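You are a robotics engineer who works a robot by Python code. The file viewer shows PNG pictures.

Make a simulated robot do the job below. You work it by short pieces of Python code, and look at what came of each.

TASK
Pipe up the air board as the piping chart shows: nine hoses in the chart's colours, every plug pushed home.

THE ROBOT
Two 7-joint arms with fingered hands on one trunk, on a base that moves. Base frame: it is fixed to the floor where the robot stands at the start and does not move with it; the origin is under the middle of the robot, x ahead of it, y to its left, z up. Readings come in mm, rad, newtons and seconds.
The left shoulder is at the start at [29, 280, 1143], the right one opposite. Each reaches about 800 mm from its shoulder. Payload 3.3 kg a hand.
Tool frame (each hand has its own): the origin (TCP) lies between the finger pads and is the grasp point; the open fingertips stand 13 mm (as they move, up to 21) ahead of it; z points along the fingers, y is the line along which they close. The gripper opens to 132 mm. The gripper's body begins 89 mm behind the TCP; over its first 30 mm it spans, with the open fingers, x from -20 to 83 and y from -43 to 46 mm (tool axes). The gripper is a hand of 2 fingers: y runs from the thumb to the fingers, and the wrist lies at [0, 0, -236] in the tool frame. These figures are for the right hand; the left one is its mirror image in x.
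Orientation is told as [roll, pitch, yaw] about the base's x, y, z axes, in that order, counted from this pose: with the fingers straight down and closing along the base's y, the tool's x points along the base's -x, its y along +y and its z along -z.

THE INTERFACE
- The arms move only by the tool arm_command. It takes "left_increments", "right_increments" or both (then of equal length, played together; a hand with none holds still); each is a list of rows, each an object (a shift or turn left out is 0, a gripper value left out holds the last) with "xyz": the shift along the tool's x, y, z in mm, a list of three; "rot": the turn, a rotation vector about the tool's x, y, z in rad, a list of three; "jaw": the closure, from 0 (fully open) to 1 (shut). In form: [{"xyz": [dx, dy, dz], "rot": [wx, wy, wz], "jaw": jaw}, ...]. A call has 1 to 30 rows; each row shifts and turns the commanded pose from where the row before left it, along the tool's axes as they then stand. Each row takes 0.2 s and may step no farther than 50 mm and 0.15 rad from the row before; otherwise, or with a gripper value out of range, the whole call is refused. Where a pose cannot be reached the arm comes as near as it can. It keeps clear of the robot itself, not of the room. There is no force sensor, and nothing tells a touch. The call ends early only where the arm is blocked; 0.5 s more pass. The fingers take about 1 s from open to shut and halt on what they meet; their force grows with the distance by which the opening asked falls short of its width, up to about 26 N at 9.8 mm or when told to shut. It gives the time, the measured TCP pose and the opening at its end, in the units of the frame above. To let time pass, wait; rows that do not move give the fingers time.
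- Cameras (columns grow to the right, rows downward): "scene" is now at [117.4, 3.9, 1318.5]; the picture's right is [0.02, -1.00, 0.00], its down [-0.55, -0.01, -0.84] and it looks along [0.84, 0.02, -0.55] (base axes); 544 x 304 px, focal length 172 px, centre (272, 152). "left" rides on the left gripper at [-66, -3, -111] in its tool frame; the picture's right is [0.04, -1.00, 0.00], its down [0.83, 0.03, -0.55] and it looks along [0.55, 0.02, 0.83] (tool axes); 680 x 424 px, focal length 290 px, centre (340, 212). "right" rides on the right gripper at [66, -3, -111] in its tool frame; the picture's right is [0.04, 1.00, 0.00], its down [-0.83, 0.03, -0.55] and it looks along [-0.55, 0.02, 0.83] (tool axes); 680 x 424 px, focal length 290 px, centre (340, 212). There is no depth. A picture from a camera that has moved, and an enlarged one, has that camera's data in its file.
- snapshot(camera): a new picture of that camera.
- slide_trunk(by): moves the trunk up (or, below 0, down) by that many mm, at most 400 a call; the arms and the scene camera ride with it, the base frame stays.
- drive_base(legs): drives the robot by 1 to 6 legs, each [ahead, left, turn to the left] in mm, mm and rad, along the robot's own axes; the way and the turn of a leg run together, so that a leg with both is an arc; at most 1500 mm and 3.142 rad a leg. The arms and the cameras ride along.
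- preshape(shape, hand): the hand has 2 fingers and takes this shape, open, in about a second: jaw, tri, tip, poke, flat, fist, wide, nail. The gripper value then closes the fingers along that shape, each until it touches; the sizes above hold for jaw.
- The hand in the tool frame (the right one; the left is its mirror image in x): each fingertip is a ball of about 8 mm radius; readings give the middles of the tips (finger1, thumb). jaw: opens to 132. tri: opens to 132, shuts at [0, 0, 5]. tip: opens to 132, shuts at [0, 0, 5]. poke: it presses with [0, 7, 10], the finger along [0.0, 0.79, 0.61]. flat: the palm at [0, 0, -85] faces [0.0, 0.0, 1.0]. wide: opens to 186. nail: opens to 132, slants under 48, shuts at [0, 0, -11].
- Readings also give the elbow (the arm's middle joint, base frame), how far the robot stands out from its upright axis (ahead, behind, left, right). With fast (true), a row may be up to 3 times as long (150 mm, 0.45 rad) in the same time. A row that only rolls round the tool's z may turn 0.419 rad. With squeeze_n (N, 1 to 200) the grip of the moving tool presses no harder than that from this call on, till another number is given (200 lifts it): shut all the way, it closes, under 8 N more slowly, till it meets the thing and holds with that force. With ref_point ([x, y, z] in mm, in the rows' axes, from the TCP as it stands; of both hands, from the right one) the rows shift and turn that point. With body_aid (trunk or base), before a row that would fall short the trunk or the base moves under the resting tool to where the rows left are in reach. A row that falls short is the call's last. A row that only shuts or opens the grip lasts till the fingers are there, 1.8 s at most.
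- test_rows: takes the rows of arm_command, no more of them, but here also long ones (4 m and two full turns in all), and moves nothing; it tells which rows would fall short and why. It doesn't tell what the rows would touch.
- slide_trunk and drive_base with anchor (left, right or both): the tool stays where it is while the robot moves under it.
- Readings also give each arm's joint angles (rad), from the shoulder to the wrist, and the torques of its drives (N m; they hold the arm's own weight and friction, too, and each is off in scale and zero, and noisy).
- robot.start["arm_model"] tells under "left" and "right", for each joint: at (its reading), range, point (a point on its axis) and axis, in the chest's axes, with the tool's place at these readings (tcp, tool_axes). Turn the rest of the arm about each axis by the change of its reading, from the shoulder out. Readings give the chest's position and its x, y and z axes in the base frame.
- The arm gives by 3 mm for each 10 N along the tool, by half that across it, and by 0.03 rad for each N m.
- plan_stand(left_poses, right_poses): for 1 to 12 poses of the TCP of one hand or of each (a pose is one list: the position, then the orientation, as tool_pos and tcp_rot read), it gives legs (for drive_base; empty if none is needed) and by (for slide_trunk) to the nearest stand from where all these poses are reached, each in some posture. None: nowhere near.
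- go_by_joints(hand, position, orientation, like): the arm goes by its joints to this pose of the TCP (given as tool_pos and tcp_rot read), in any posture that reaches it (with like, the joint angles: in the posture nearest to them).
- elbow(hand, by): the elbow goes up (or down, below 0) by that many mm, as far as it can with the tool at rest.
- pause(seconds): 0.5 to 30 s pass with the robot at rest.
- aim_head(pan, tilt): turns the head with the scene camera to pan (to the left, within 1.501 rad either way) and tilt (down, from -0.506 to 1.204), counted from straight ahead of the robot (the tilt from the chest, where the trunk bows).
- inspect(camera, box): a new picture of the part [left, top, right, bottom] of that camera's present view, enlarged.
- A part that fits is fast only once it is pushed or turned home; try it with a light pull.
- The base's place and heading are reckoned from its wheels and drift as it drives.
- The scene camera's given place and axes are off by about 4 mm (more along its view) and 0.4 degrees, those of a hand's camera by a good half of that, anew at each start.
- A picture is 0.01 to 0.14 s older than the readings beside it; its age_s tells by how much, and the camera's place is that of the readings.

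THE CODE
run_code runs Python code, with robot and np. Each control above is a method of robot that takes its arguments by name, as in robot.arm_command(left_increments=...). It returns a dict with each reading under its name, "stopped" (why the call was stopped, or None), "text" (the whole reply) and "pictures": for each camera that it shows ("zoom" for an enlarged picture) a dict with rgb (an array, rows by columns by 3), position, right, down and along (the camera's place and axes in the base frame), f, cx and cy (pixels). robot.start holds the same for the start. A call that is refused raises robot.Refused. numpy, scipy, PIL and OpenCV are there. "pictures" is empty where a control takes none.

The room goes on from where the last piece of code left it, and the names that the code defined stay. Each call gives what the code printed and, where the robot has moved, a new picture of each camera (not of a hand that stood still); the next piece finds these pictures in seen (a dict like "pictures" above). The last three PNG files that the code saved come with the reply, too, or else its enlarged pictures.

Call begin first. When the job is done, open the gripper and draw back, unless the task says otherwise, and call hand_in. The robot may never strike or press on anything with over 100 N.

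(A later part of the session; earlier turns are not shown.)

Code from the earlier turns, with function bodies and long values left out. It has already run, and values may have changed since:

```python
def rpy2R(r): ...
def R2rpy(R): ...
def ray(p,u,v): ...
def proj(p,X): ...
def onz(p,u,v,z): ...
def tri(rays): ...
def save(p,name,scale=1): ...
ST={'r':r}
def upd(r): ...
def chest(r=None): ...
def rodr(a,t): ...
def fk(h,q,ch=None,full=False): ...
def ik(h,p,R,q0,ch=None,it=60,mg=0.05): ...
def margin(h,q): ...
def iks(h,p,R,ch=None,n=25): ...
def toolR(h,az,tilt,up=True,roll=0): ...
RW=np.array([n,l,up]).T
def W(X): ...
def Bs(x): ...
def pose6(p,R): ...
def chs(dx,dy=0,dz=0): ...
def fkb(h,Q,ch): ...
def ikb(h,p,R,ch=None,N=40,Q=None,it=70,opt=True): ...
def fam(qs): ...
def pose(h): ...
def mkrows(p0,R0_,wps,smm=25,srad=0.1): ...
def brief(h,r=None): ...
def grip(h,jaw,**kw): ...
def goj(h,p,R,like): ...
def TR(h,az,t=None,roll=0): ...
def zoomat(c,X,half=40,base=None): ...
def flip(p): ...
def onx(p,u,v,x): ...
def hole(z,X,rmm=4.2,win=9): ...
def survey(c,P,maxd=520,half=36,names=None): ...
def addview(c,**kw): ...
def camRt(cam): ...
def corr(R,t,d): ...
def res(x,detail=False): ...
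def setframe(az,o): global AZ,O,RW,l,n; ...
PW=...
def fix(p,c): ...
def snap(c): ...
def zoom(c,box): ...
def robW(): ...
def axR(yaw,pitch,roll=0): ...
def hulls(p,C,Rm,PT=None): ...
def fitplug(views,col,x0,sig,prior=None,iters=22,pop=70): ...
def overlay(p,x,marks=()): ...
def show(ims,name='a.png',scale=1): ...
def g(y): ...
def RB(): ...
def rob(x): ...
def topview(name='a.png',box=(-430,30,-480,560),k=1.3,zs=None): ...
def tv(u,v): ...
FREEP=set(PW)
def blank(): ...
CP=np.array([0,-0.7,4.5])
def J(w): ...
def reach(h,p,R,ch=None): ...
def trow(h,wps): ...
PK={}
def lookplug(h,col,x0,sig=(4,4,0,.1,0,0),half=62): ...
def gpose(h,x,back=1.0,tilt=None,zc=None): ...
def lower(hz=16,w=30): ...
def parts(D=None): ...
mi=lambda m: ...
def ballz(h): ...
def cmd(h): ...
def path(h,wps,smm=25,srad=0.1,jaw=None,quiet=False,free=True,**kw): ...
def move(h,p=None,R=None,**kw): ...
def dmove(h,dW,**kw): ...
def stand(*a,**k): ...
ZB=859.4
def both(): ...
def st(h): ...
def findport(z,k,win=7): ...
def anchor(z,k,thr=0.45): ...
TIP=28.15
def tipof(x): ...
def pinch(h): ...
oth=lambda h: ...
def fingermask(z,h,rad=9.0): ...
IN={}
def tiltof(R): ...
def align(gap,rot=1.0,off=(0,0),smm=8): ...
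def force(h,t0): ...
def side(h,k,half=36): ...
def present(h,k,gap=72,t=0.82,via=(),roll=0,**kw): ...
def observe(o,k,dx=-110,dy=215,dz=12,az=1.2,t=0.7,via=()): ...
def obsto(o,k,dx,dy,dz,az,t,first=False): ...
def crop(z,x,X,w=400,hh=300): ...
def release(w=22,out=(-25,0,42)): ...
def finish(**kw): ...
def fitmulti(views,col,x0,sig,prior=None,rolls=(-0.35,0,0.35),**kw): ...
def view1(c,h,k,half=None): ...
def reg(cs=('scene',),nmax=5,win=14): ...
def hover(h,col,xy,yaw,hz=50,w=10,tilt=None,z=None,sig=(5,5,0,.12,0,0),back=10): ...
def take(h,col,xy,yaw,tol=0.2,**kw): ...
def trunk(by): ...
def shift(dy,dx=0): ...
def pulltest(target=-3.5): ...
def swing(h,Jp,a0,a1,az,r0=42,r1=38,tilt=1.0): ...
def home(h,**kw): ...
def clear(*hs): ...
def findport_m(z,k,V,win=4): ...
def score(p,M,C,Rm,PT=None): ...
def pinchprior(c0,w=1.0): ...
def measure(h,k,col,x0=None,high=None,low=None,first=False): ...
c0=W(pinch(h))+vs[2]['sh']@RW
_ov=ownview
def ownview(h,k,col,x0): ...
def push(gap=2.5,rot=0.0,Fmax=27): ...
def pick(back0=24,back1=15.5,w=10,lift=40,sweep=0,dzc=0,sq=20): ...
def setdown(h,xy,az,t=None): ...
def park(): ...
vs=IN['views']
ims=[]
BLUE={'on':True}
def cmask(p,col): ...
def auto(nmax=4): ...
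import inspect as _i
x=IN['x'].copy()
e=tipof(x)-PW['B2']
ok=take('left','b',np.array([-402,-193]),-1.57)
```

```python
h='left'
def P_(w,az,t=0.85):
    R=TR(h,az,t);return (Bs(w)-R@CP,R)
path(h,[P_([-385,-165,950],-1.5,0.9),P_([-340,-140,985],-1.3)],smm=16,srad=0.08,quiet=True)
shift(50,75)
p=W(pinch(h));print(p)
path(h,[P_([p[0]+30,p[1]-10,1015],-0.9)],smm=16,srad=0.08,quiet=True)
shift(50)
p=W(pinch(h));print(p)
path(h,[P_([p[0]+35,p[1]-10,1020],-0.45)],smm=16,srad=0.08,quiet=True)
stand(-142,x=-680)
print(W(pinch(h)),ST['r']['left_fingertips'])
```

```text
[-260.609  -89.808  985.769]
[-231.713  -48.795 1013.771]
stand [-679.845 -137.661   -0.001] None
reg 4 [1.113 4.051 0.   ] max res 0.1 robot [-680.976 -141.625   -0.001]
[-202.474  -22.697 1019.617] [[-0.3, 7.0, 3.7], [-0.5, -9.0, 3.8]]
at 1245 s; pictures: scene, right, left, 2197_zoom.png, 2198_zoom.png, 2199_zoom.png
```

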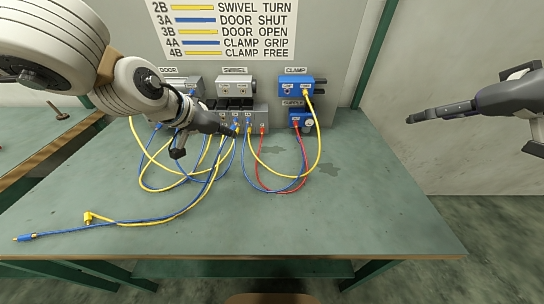

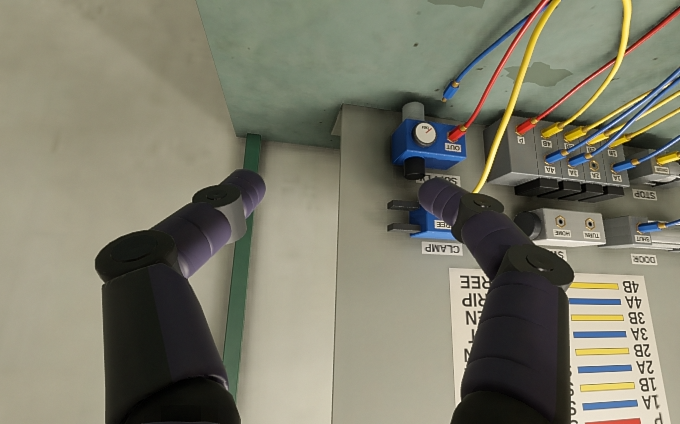

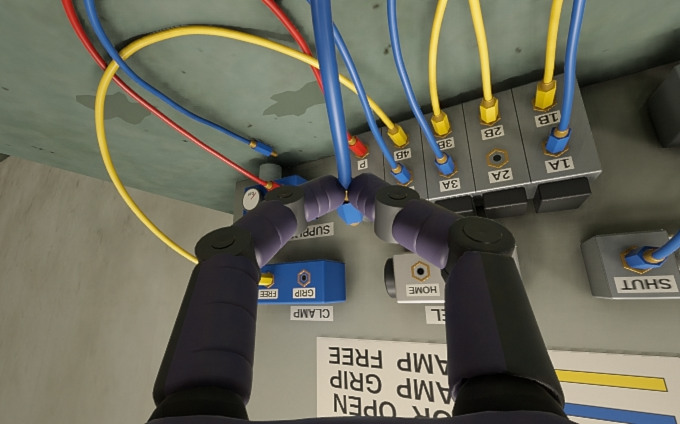

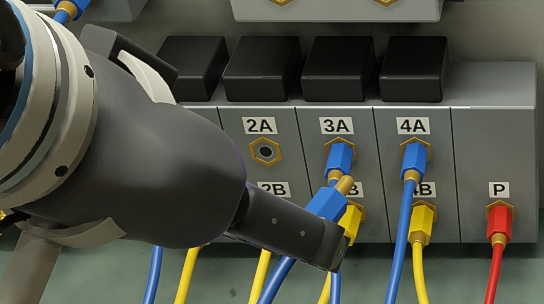

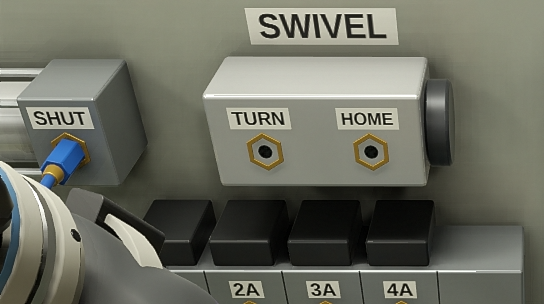

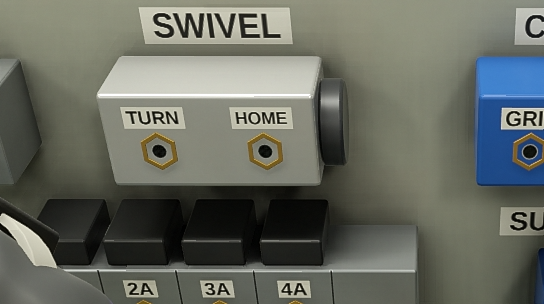

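```python
present('left','A2',gap=70,t=0.85,via=[P_([-160,40,1005],-0.1),P_([-110,48,965],0)],quiet=True)
x=measure('left','A2','b',high=dict(dx=-120,dy=175,dz=165,az=1.15,t=0.95),low=dict(dx=-105,dy=215,dz=95,az=1.22,t=0.78),first=True);print(IN['good'],ST['r']['left_fingertips'])
```

```text
tip-port [-21.7   4.9   5.7] (side only [6.1 5.1] ) yaw,pitch,roll [ 0.137  0.081 -0.135] pinch-centre [-23.2  -3.6   0.9] anch [0.74, 0.65, 0.6] [-0.3 -0.8 -1.2] sc [413, 411, 771]
True [[-0.3, 7.0, 3.7], [-0.5, -9.0, 3.8]]
at 1252 s; pictures: scene, right, left, m.png
```

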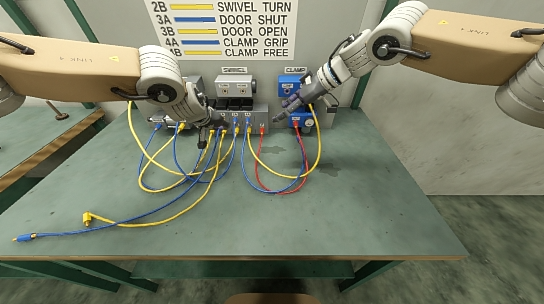

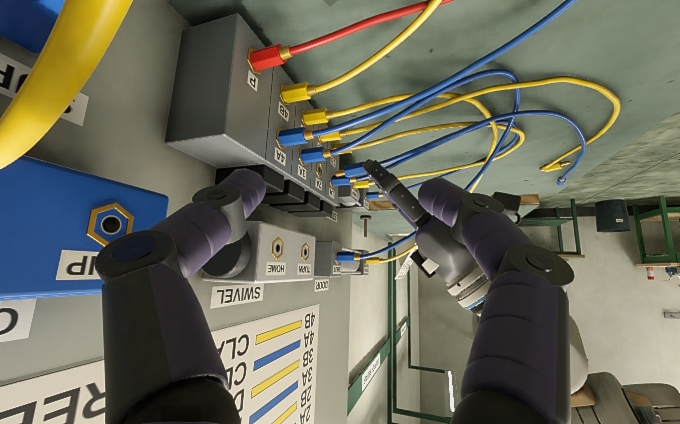

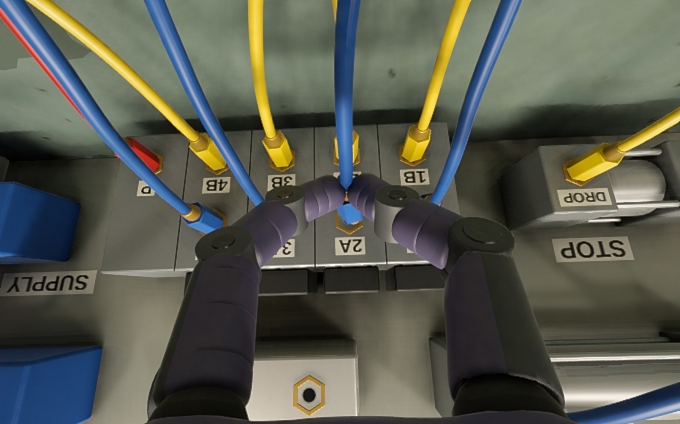

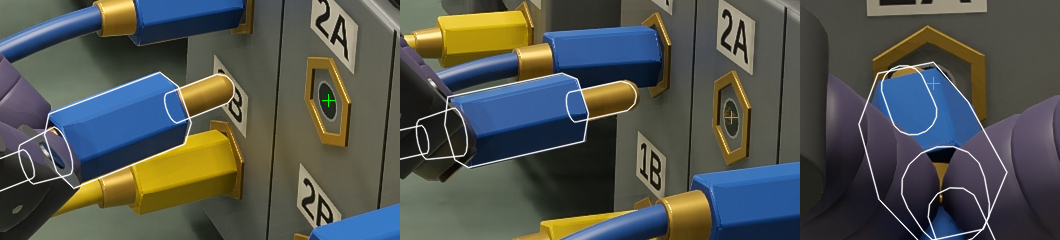

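```python
IN['hl']=(IN['hl'][0],dict(dx=-105,dy=203,dz=97,az=1.22,t=0.78))
auto(3);print(IN['ok'],FREEP,ST['r']['left_fingertips'])
```

```text
tilt 0.9
tip-port [-8.6 -0.4  1.4] (side only [-3.1  2.6] ) yaw,pitch,roll [0.033 0.054 0.103] pinch-centre [-20.9  -1.    2.3] anch [0.76, 0.65, 0.63] [-0.3 -1.4 -0.8] sc [435, 397, 717]
tilt 0.92
-0.9mm:2N 2.4mm:2N 4.5mm:7N 7.6mm:9N 9.9mm:13N 12.9mm:11N 13.1mm:12N 13.2mm:17N 13.0mm:24N  [23.8 -1.3 -2.6]
pull [-6.5  1.3  1.2] pinch moved -0.2
True {'TURN', 'HOME', 'GRIP'} [[0.8, 18.5, 5.7], [-0.6, -19.0, 3.5]]
at 1267 s; pictures: scene, right, left, m.png, a.png
```

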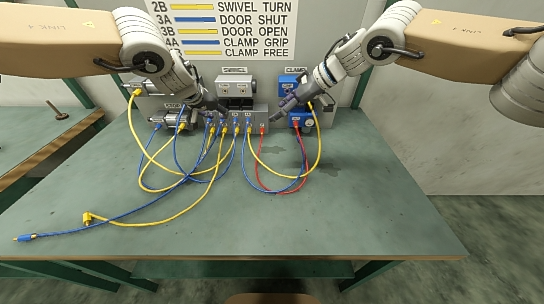

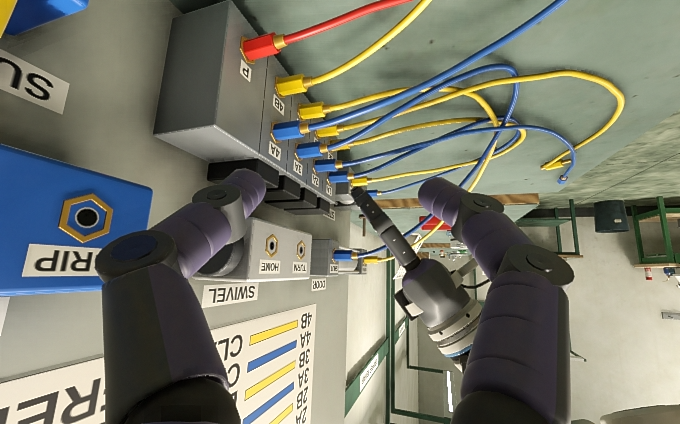

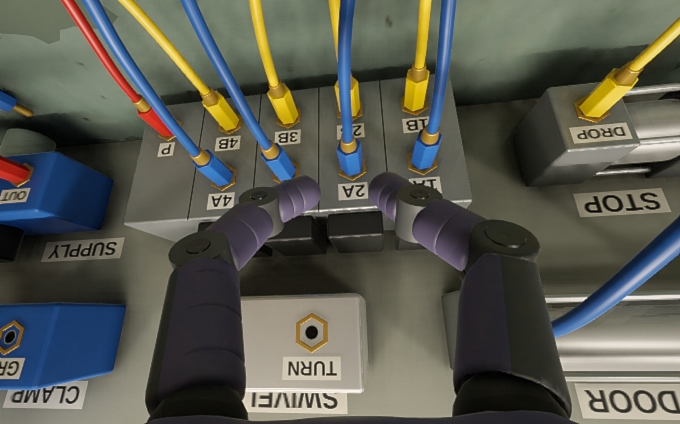

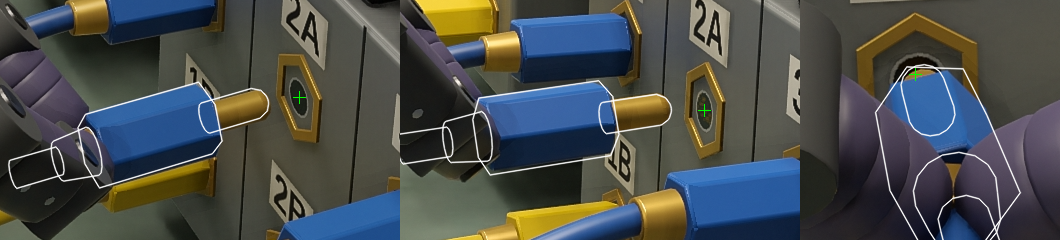

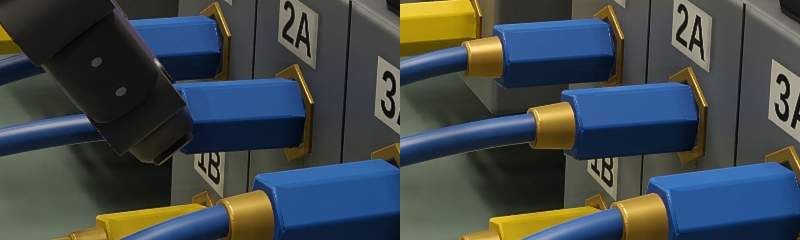

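```python
dmove('left',[-50,-10,60],smm=18,free=True,quiet=True)
park();stand(330,x=-720);topview(box=(-470,-100,-20,600),k=1.8)
```

```text
stand [-718.472  332.395   -0.014] None
reg 3 [-3.887 11.774  0.   ] max res 0.2 robot [-714.516  320.771   -0.014]
at 1279 s; pictures: scene, right, left, a.png
```

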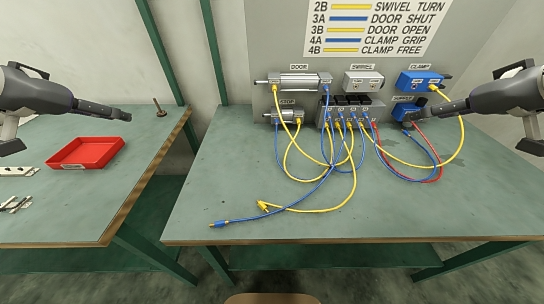

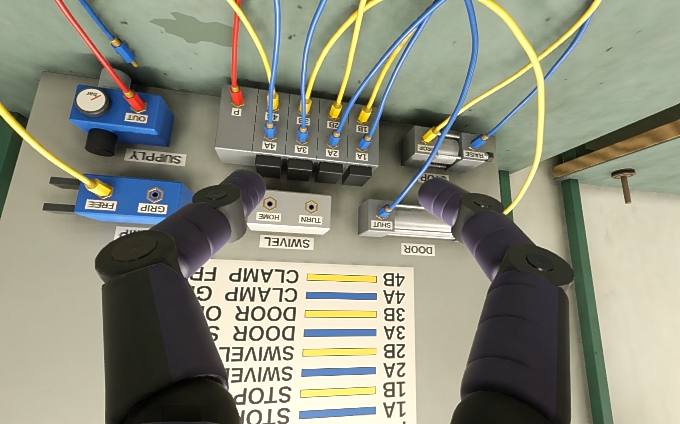

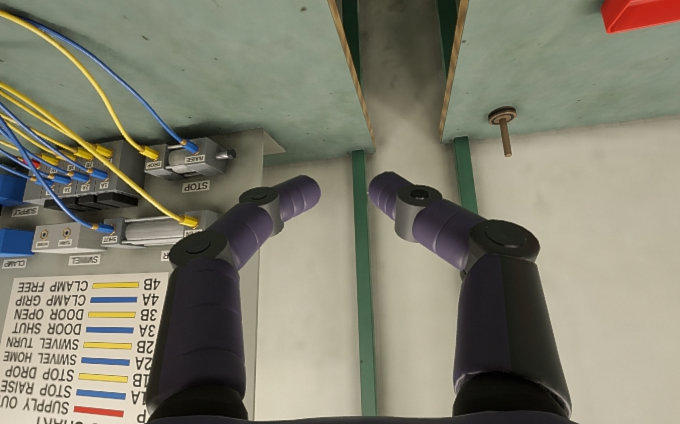

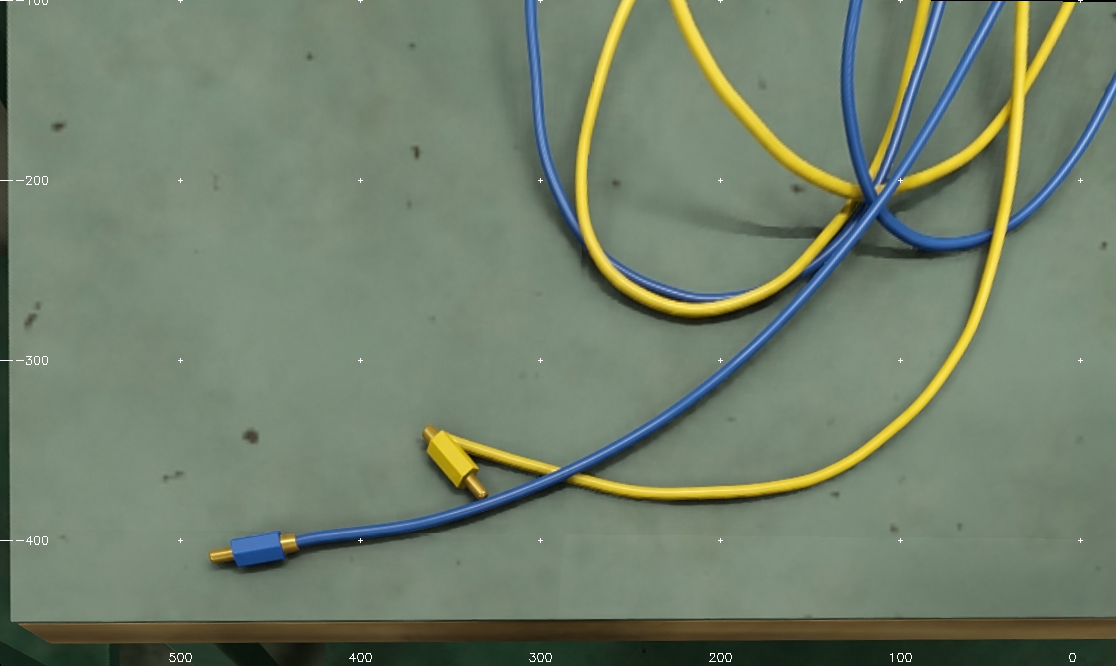

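```python
xy=tv(258,549);print(xy)
stand(520,x=-765)
ok=take('right','b',xy,1.736);print(ok,PK.get('gap'),PK['x'])
```

```text
[-405.     456.667]
stand [-772.897  524.698   -0.001] None
reg 3 [-2.442  5.848  0.002] max res 0.2 robot [-769.584  520.141   -0.003]
(0.65, array([ 1.71,  0.6 , -1.88,  1.86, -0.69,  0.3 , -0.39]))
right W [-405.1  440.3  911.7] rot [ 0.002 -0.674  2.066] w 8.8 q [ 1.9   0.65 -1.95  1.94 -0.65  0.4  -0.3 ] t 1285.3 
plug [-404.181  452.731  856.7      1.75     0.       0.   ] [403]
[ 2.9 -0.6] [862.7 862.3] [860.3 859.9] [861.4 861.6] tips [[-0.4, 9.7, 5.6], [0.0, -8.8, 5.1]]
True 18.5 [-404.181  452.731  856.7      1.75     0.       0.   ]
at 1293 s; pictures: scene, right, left, a.png
```

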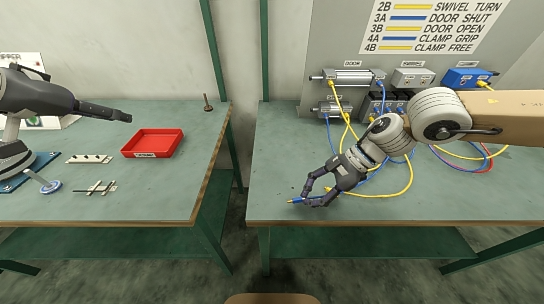

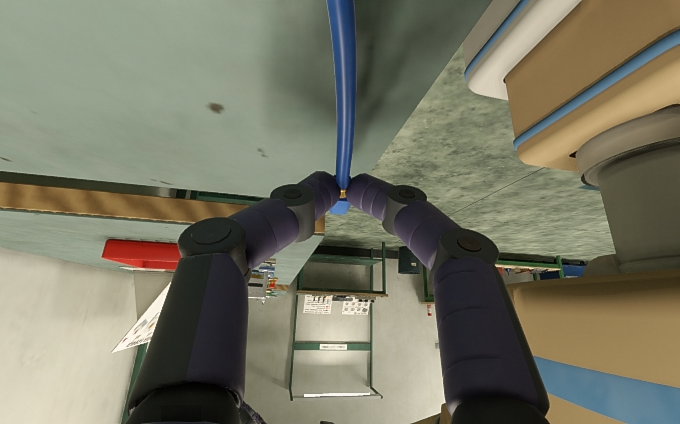

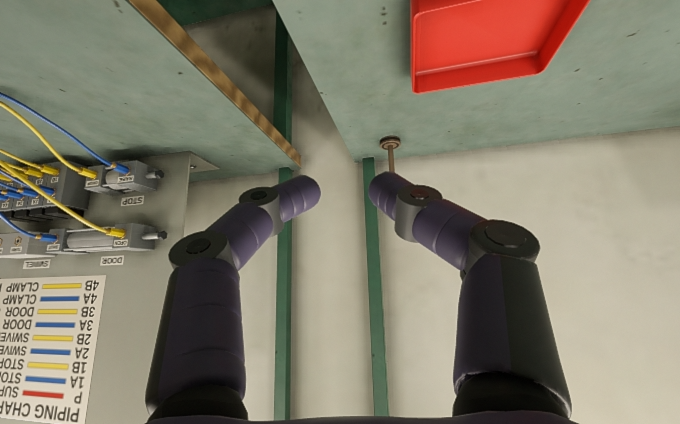

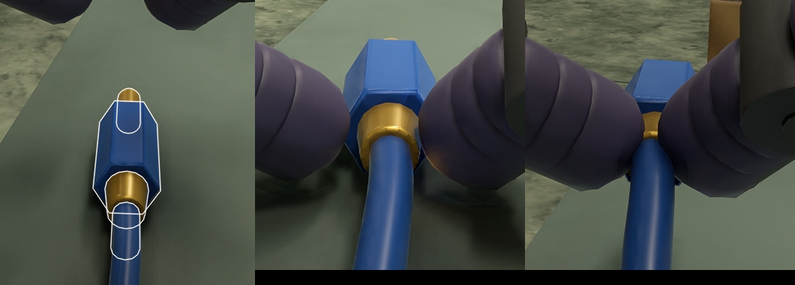

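```python
h='right'
path(h,[P_([-392,420,945],1.65,0.9),P_([-370,390,990],1.42)],smm=16,srad=0.08,quiet=True)
trunk(100)
shift(-130,40);p=W(pinch(h));print(p)
path(h,[P_([p[0]+25,p[1]-30,1105],0.95)],smm=16,srad=0.08,quiet=True)
shift(-130,30);p=W(pinch(h));print(p)
path(h,[P_([p[0]+25,p[1]-25,1115],0.45)],smm=16,srad=0.08,quiet=True)
stand(150,x=-678)
print(W(pinch(h)),ST['r']['right_fingertips'])
```

```text
trunk [-756.  522. 1239.] [0.9478, 0.3182, -0.0186] None [array([-345.,  845., 1206.]), array([-371.,  385., 1093.])]
[-331.746  256.362 1090.494]
[-274.497   97.63  1102.215]
stand [-673.433  149.491   -0.004] None
reg 3 [ 3.481 -5.809  0.001] max res 0.3 robot [-676.711  156.183   -0.005]
[-237.46   -33.568 1114.215] [[0.2, 7.4, 5.7], [-0.7, -10.0, 5.1]]
at 1305 s; pictures: scene, right, left, 2288_zoom.png, 2289_zoom.png, 2290_zoom.png
```

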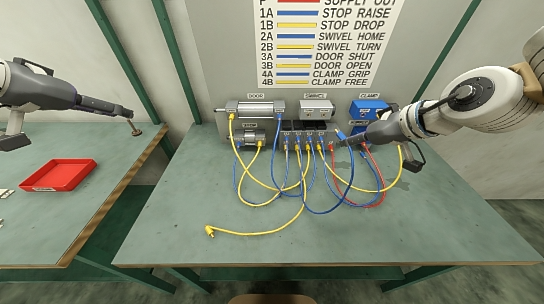

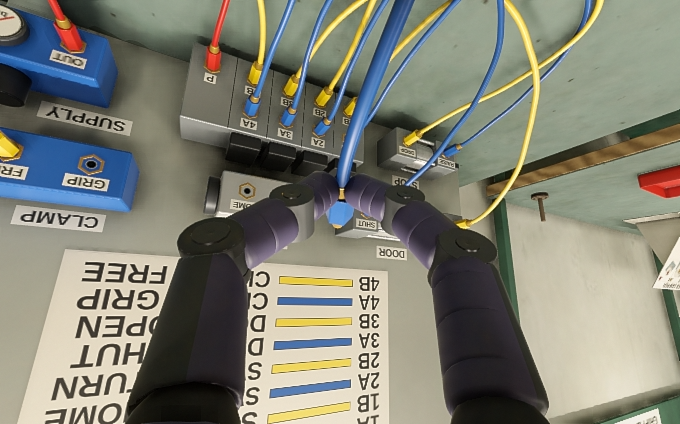

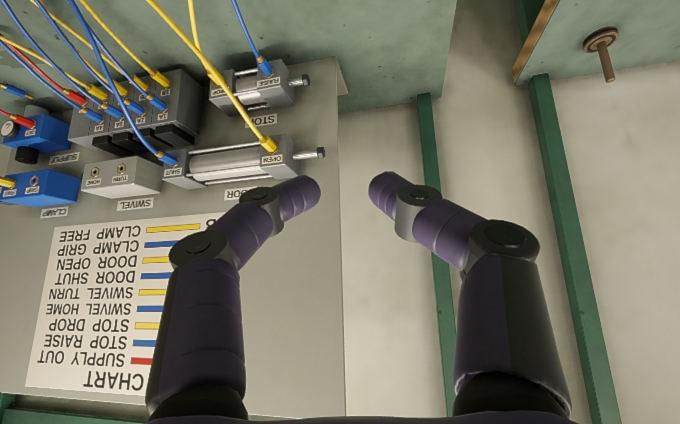

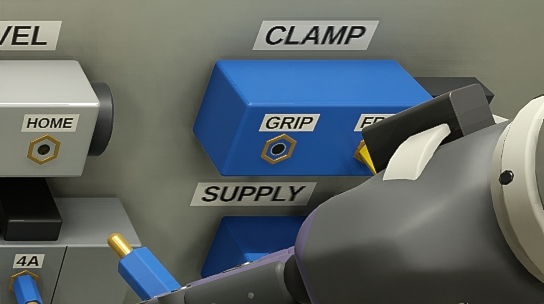

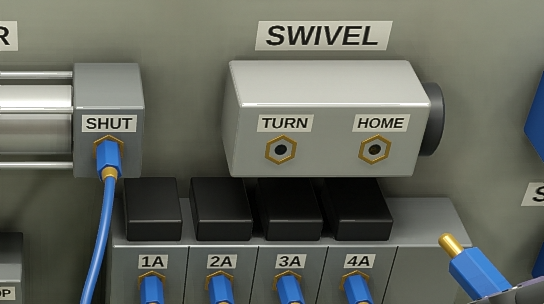

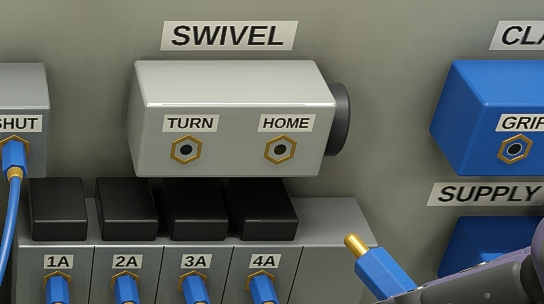

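```python
present('right','HOME',gap=72,t=0.88,via=[P_([-150,-40,1085],0.1)],quiet=True)
x=measure('right','HOME','b',low=dict(dz=55),first=True);print(IN['good'],ST['r']['right_fingertips'])
```

```text
tip-port [-21.4  -7.2  -6.9] (side only [-8.4 -7.1] ) yaw,pitch,roll [-0.148 -0.138 -0.036] pinch-centre [-22.4   4.    6.5] anch [0.85, 1.08, 0.45] [-0.3 -0.  -1.2] sc [417, 390, 50]
True [[0.2, 7.4, 5.7], [-0.7, -10.0, 5.1]]
at 1313 s; pictures: scene, right, left, m.png
```

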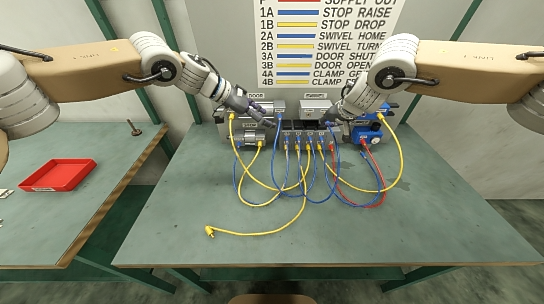

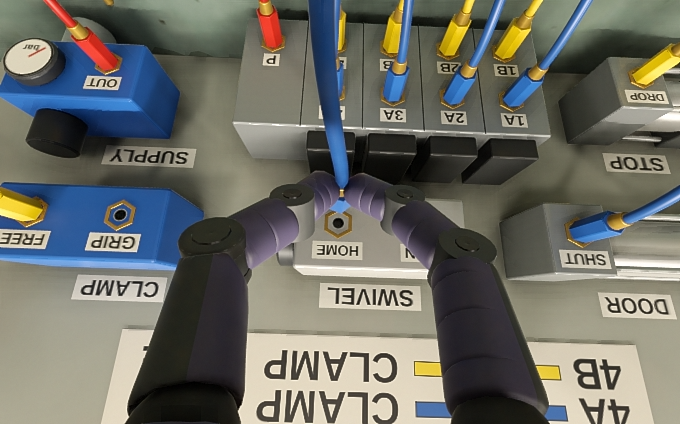

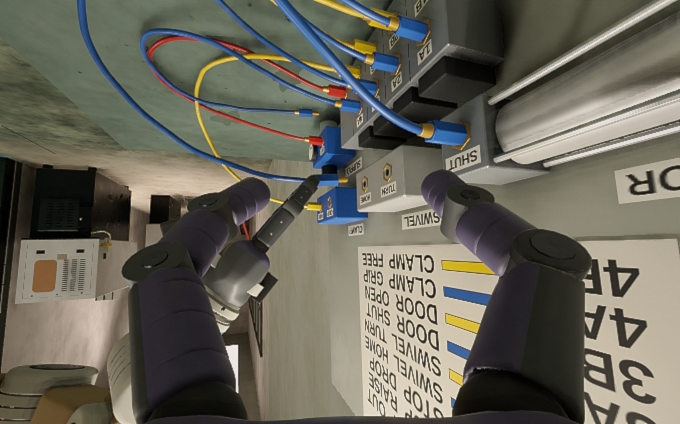

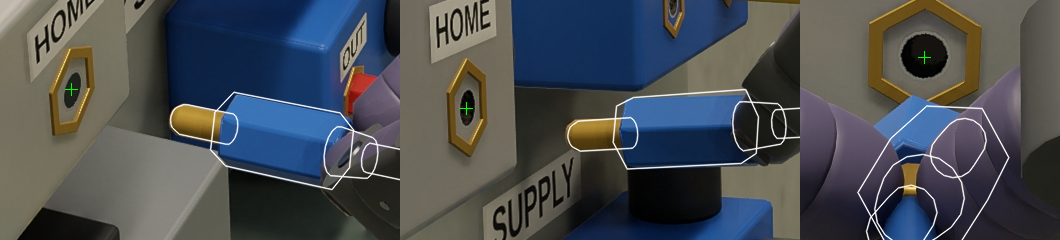

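```python
vs=IN['views'];c0=W(pinch('right'));c0=c0+vs[2]['sh']@RW;print(c0-PW['HOME'],[v['sh'] for v in vs])
ims=[]
for on in (False,True):
    BLUE['on']=on
    x0=[c0[0]+21,c0[1],c0[2]-6,0.03,-0.15,0]
    x=fitmulti(vs,'b',x0,[1,1,1.5,.04,.05,.15],pinchprior(c0,1),iters=14,pop=54)
    print(on,(tipof(x)-PW['HOME']).round(1),x[3:],IN['scores'],(c0-x[:3]).round(1))
    ims.append(np.hstack([crop(vs[0],x,Bs(PW['HOME']),400,240),crop(vs[1],x,Bs(PW['HOME']),400,240),crop(vs[2],x,Bs(PW['HOME']),260,240)]))
BLUE['on']=False
save(np.vstack(ims),'m.png');show([flip(vs[2]['rgb'])])
```

```text
Traceback (most recent call last):
  File "code128", line 1, in <module>
    vs=IN['views'];c0=W(pinch('right'));c0=c0+vs[2]['sh']@RW;print(c0-PW['HOME'],[v['sh'] for v in vs])
                                              ~~~~~~~~~~~^~~
ValueError: matmul: Input operand 0 does not have enough dimensions (has 0, gufunc core with signature (n?,k),(k,m?)->(n?,m?) requires 1)
at 1313 s; pictures: none, as the robot has not moved
```

```python
vs=IN['views'];c0=W(pinch('right'));print(c0-PW['HOME'],[v['sh'] for v in vs],vs[2]['an'],vs[2].get('wt'))
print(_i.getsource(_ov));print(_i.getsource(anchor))
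ims=[]
for on in (False,True):
    BLUE['on']=on
    x0=[c0[0]+21,c0[1],c0[2]-6,0.03,-0.15,0]
    x=fitmulti(vs,'b',x0,[1,1,1.5,.04,.05,.15],pinchprior(c0,1),iters=14,pop=54)
    print(on,(tipof(x)-PW['HOME']).round(1),x[3:],IN['scores'],(c0-x[:3]).round(1))
    ims.append(np.hstack([crop(vs[0],x,Bs(PW['HOME']),400,240),crop(vs[1],x,Bs(PW['HOME']),400,240),crop(vs[2],x,Bs(PW['HOME']),260,240)]))
BLUE['on']=False
save(np.vstack(ims),'m.png');show([flip(vs[2]['rgb'])])
```

```text
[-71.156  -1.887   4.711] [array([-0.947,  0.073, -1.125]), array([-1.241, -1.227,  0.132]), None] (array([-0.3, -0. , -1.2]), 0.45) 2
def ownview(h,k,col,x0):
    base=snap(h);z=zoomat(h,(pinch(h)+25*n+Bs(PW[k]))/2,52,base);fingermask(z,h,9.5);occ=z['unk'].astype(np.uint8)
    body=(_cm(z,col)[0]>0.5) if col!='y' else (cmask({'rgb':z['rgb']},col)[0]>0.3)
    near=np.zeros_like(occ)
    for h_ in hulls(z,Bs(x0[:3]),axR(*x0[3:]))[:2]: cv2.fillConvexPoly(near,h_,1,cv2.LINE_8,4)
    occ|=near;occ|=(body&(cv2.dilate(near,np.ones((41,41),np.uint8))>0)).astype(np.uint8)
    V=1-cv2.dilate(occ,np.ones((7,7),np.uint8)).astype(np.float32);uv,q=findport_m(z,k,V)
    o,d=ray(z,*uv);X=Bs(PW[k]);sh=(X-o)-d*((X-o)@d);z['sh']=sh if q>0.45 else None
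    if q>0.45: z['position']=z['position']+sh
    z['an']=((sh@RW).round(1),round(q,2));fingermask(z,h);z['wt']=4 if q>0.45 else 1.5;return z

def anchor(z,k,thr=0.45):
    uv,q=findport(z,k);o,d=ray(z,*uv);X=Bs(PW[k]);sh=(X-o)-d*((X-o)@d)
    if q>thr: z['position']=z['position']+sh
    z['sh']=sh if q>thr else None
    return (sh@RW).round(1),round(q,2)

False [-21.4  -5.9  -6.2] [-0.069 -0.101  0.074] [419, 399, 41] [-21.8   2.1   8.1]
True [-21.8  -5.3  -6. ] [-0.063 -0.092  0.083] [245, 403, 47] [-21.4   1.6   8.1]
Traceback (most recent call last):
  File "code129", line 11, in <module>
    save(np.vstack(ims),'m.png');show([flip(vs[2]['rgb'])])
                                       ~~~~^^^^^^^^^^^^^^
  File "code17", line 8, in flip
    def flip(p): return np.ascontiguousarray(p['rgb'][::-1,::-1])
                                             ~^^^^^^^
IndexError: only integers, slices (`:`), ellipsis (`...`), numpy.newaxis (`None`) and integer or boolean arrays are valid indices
at 1313 s; pictures: m.png
```

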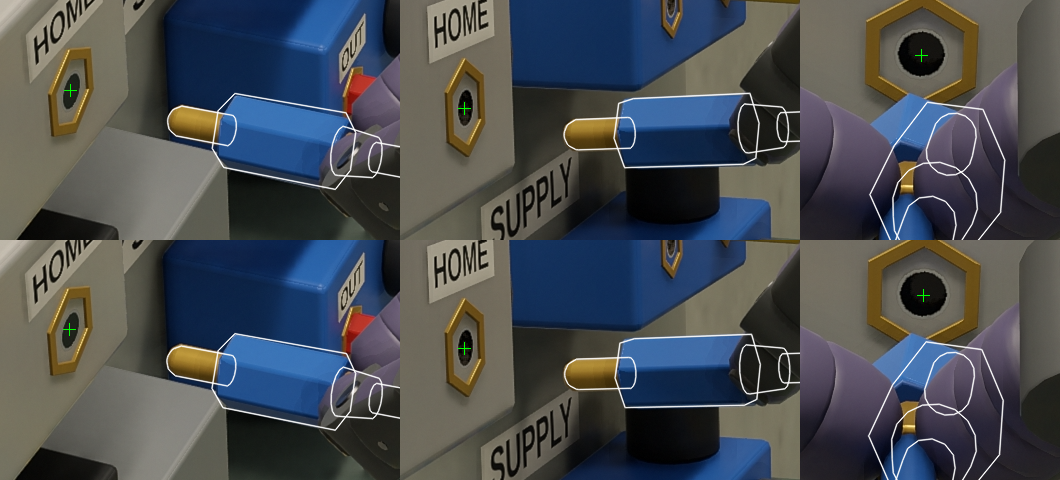

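```python
x=x.copy();x[1]=c0[1]+0.3;x[3]=0.0;x[2]+=1.2;IN['x']=x
x1=align(10,rot=0.9)
x=measure('right','HOME','b',x1);print(IN['good'],ST['r']['right_fingertips'])
```

```text
tilt 0.8
tip-port [-11.5   2.4  -2.4] (side only [ 2.4 -2.3] ) yaw,pitch,roll [ 0.07  -0.042 -0.597] pinch-centre [-21.1  -1.5   3.6] anch [0.84, 1.12, 0.73] [-0.2 -1.5 -1.1] sc [433, 424, 211]
True [[0.2, 7.4, 5.7], [-0.7, -10.0, 5.1]]
at 1319 s; pictures: scene, right, left, m.png
```

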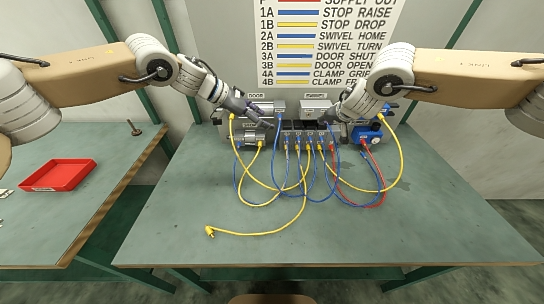

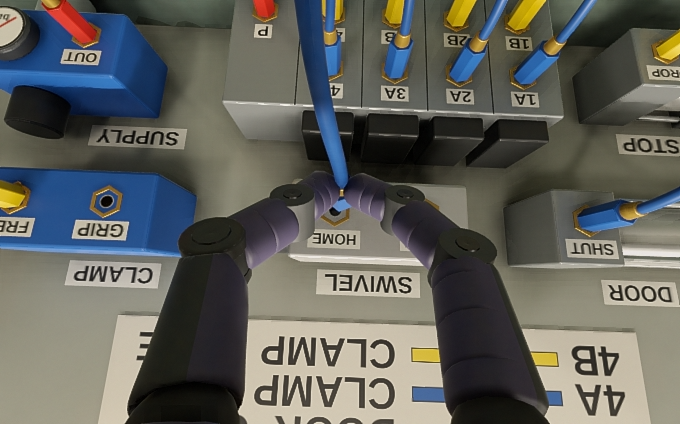

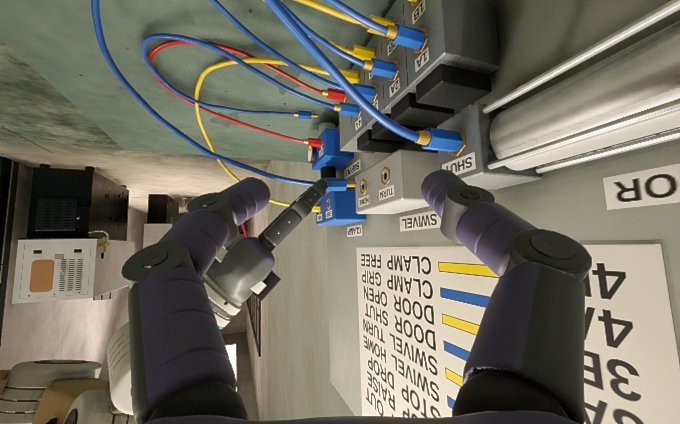

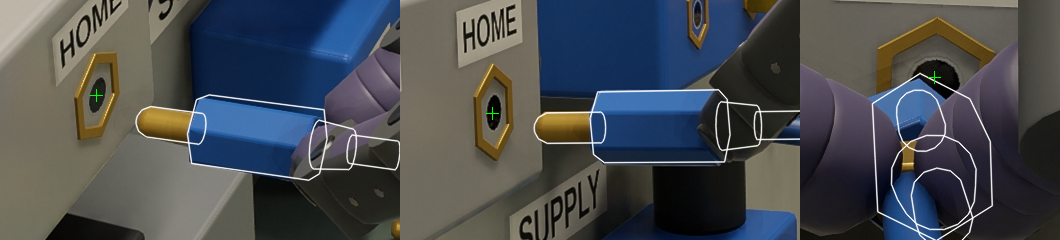

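```python
IN['x'][3]=0.03
auto(3);print(IN['ok'],FREEP,ST['r']['right_fingertips'])
```

```text
tilt 0.77
!! off target by 7.2 [0.004 0.001 0.004] 
tip-port [-6.6  2.6 -1.6] (side only [ 5.  -1.2] ) yaw,pitch,roll [ 0.017 -0.146 -0.178] pinch-centre [-20.4  -0.5   2.9] anch [0.84, 1.12, 0.39] [0.1 1.9 0.1] sc [409, 419, 18]
tilt 0.68
tip-port [-8.6 -3.5 -0.5] (side only [-1.5  0.2] ) yaw,pitch,roll [-0.036  0.029 -0.019] pinch-centre [-22.3   1.4   3.5] anch [0.86, 1.05, 0.78] [-0.  -1.1 -0.1] sc [429, 409, 78]
tilt 0.7
tip-port [-7.5  4.4  0.6] (side only [5.9 1.2] ) yaw,pitch,roll [ 0.038 -0.072 -0.139] pinch-centre [-20.3  -0.7  -0.3] anch [0.84, 1.14, 0.22] [-0.1 -0.  -0.9] sc [439, 420, 12]
not settled
True {'TURN', 'HOME', 'GRIP'} [[0.2, 7.4, 5.7], [-0.3, -8.8, 4.7]]
at 1330 s; pictures: scene, right, m.png
```

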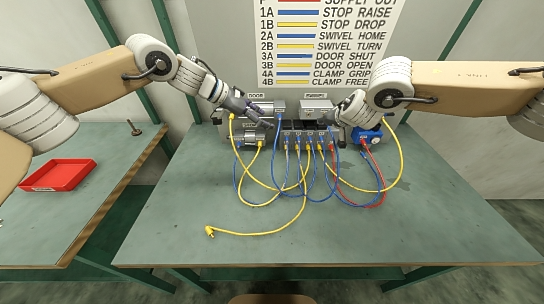

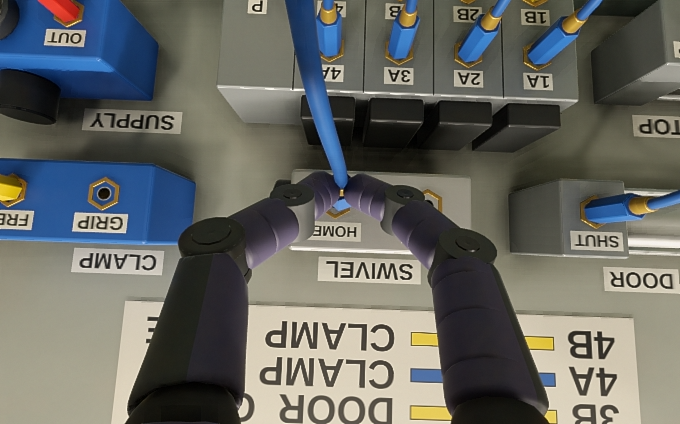

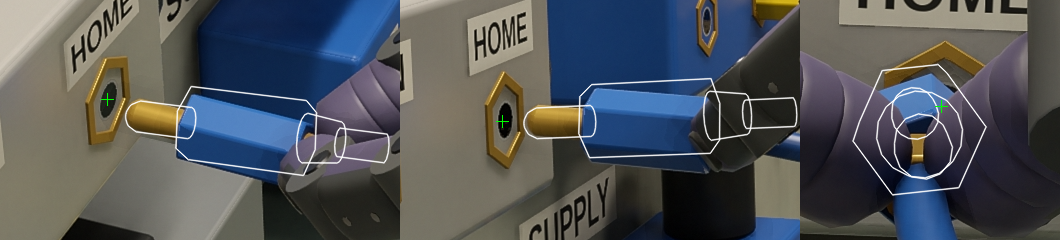

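```python
def setx(k,e,yaw,pitch,roll=0):
    T=PW[k]+np.array(e,float);x=np.r_[0,0,0,yaw,pitch,roll];x[:3]=T-TIP*(RW.T@axR(yaw,pitch,roll)[:,0]);IN['x']=x;return x
print(W(pinch('right'))-PW['HOME'],W(cmd('right')[0])-W(pose('right')[0]))
setx('HOME',[-7.5,3.9,0.5],0.03,0.04)
x1=align(5.5,rot=0)
print(W(pinch('right'))-PW['HOME'],W(cmd('right')[0])-W(pose('right')[0]))
BLUE['on']=True
x=measure('right','HOME','b',x1,);print(IN['good'],ST['r']['right_fingertips'])
print(W(pinch('right'))-PW['HOME'],W(cmd('right')[0])-W(pose('right')[0]))
```

```text
[-56.1     3.067   3.882] [ 0.281 -0.761 -1.022]
tilt 0.7
[-55.44   -1.805   2.481] [ 1.62   0.214 -0.122]
tip-port [-4.4 -1.7 -0.8] (side only [2.3 1.3] ) yaw,pitch,roll [ 0.004 -0.019 -0.438] pinch-centre [-23.2  -0.2   0.2] anch [0.86, 1.12, 0.78] [-0.3 -0.3 -2.5] sc [238, 380, 180]
True [[0.2, 7.4, 5.7], [-0.3, -8.8, 4.7]]
[-54.327  -1.967   4.189] [ 0.515  0.38  -1.822]
at 1333 s; pictures: scene, right, left, m.png
```

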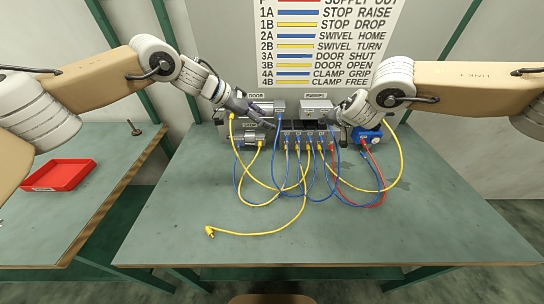

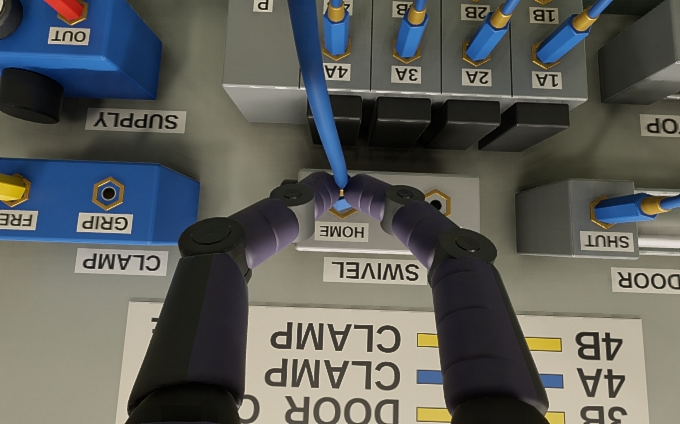

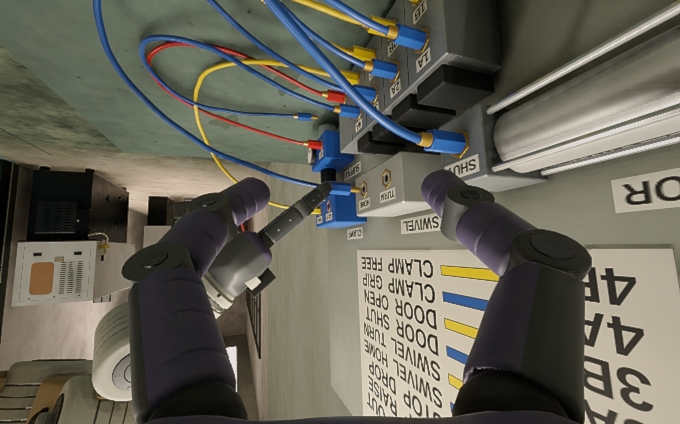

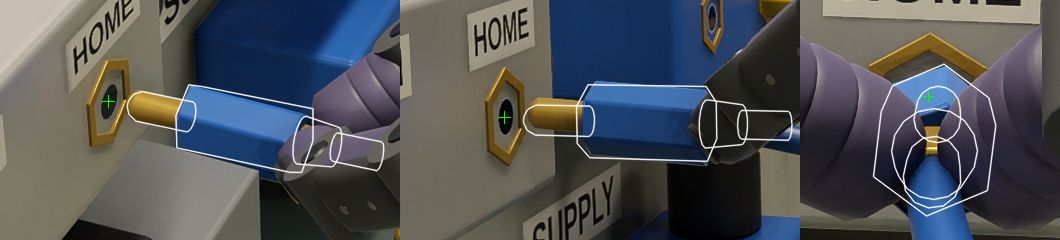

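```python
BLUE['on']=False
setx('HOME',[-5.0,-0.9,0.0],0.0,0.03)
finish(rot=0.0);print(IN['ok'],FREEP,ST['r']['right_fingertips'])
```

```text
tilt 0.7
0.8mm:-2N 2.1mm:0N 4.8mm:4N 8.1mm:6N 10.4mm:11N 15.2mm:8N 15.2mm:12N 15.4mm:15N 15.6mm:18N 15.7mm:24N  [23.8  0.  -0.3]
pull [-3.9 -2.2 -0.1] pinch moved -0.3
True {'TURN', 'GRIP'} [[-0.6, 20.7, 5.4], [0.2, -19.2, 4.1]]
at 1346 s; pictures: scene, right, a.png
```

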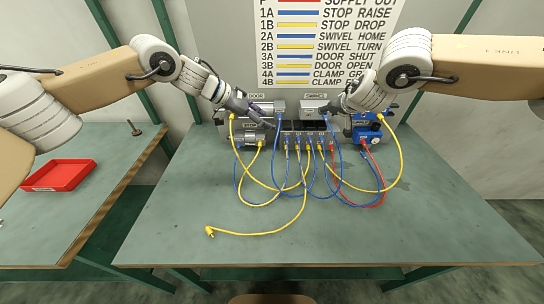

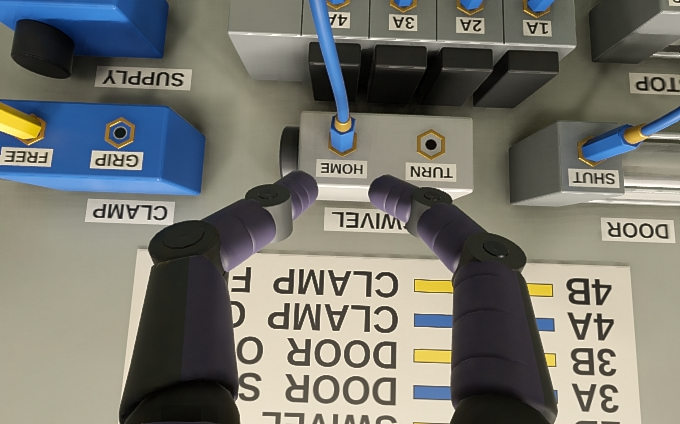

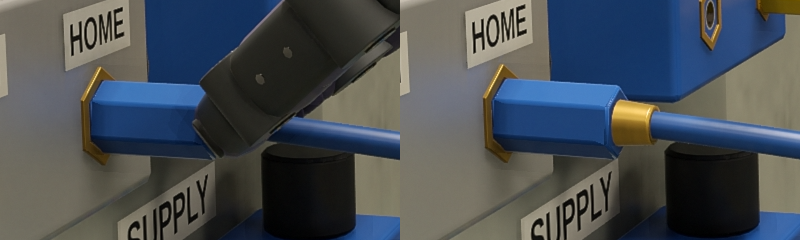

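```python
dmove('right',[-40,0,40],smm=18,free=True,quiet=True)
park();stand(380,x=-725);topview(box=(-450,-220,180,480),k=3)
```

```text
trunk [-667.  155. 1143.] [0.9477, 0.3161, -0.0448] None [array([-256.,  475., 1110.]), array([-259., -164., 1110.])]
stand [-728.234  389.428    0.001] None
reg 2 [-1.163  5.567  0.001] max res 0.2 robot [-726.667  384.627    0.   ]
at 1357 s; pictures: scene, right, left, a.png
```

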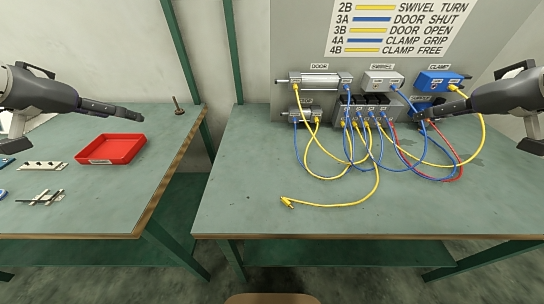

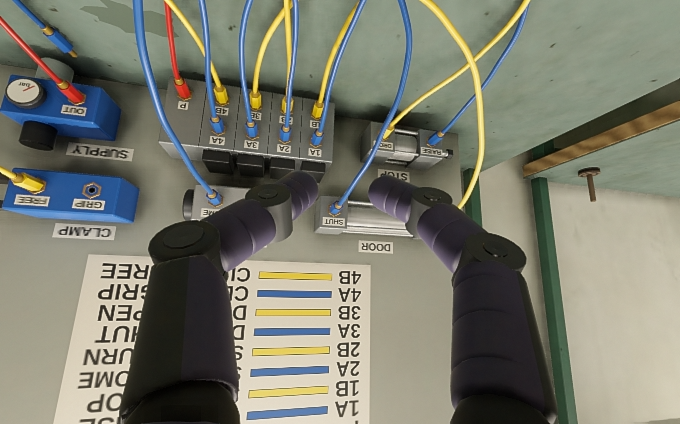

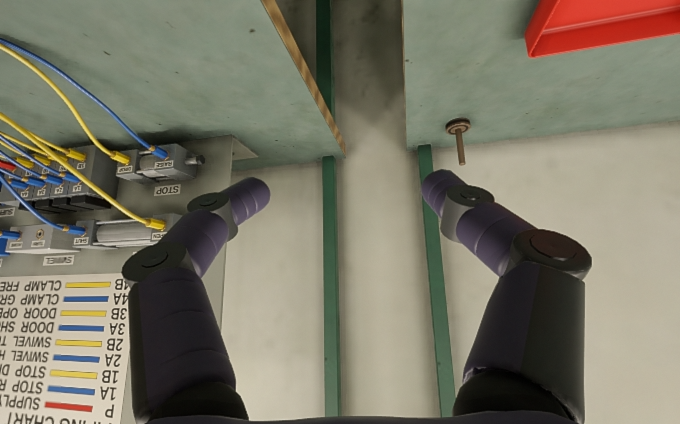

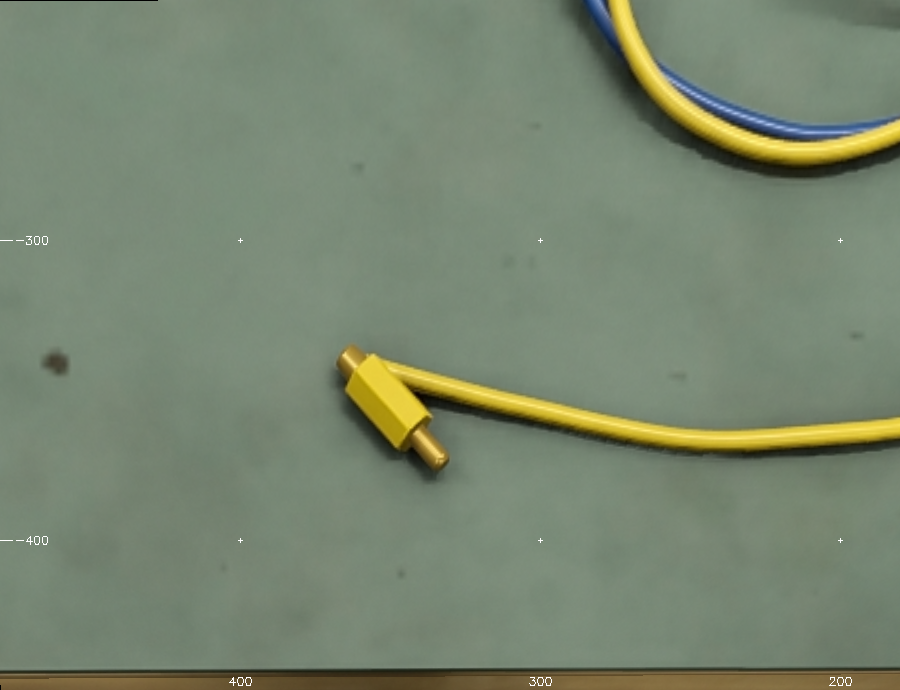

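```python
Jp=tv(345,353);print(Jp,tv(443,467))
h='left';R=TR(h,-0.56,1.1)
rc=[reach(h,Bs([Jp[0]+r_*np.cos(a),Jp[1]+r_*np.sin(a),ZB+2])-R@CP,R) for a,r_ in ((4.17,52),(3,46),(1.9,38))];print(rc)
if all(r_ is not None and r_[0]>0.1 for r_ in rc):
    swing(h,Jp,4.17,2.9,-0.56,r0=52,r1=43,tilt=1.1)
    dmove(h,[-20,90,90],smm=25,free=True,quiet=True)
    topview(box=(-450,-220,180,480),k=3)
```

```text
[-337.667  365.   ] [-375.667  332.333]
[(0.16, array([ 1.93, -0.24, -1.88,  1.78, -1.08, -0.24,  1.46])), (0.28, array([ 2.  , -0.13, -1.93,  2.04, -1.04, -0.31,  1.58])), (0.42, array([ 1.97,  0.02, -1.96,  2.02, -1.  , -0.3 ,  1.41]))]
(0.16, array([ 1.93, -0.24, -1.88,  1.78, -1.08, -0.24,  1.46])) (0.29, array([ 2.  , -0.11, -1.94,  2.04, -1.03, -0.31,  1.56]))
[862.3 862. ]
at 1368 s; pictures: scene, left, a.png
```

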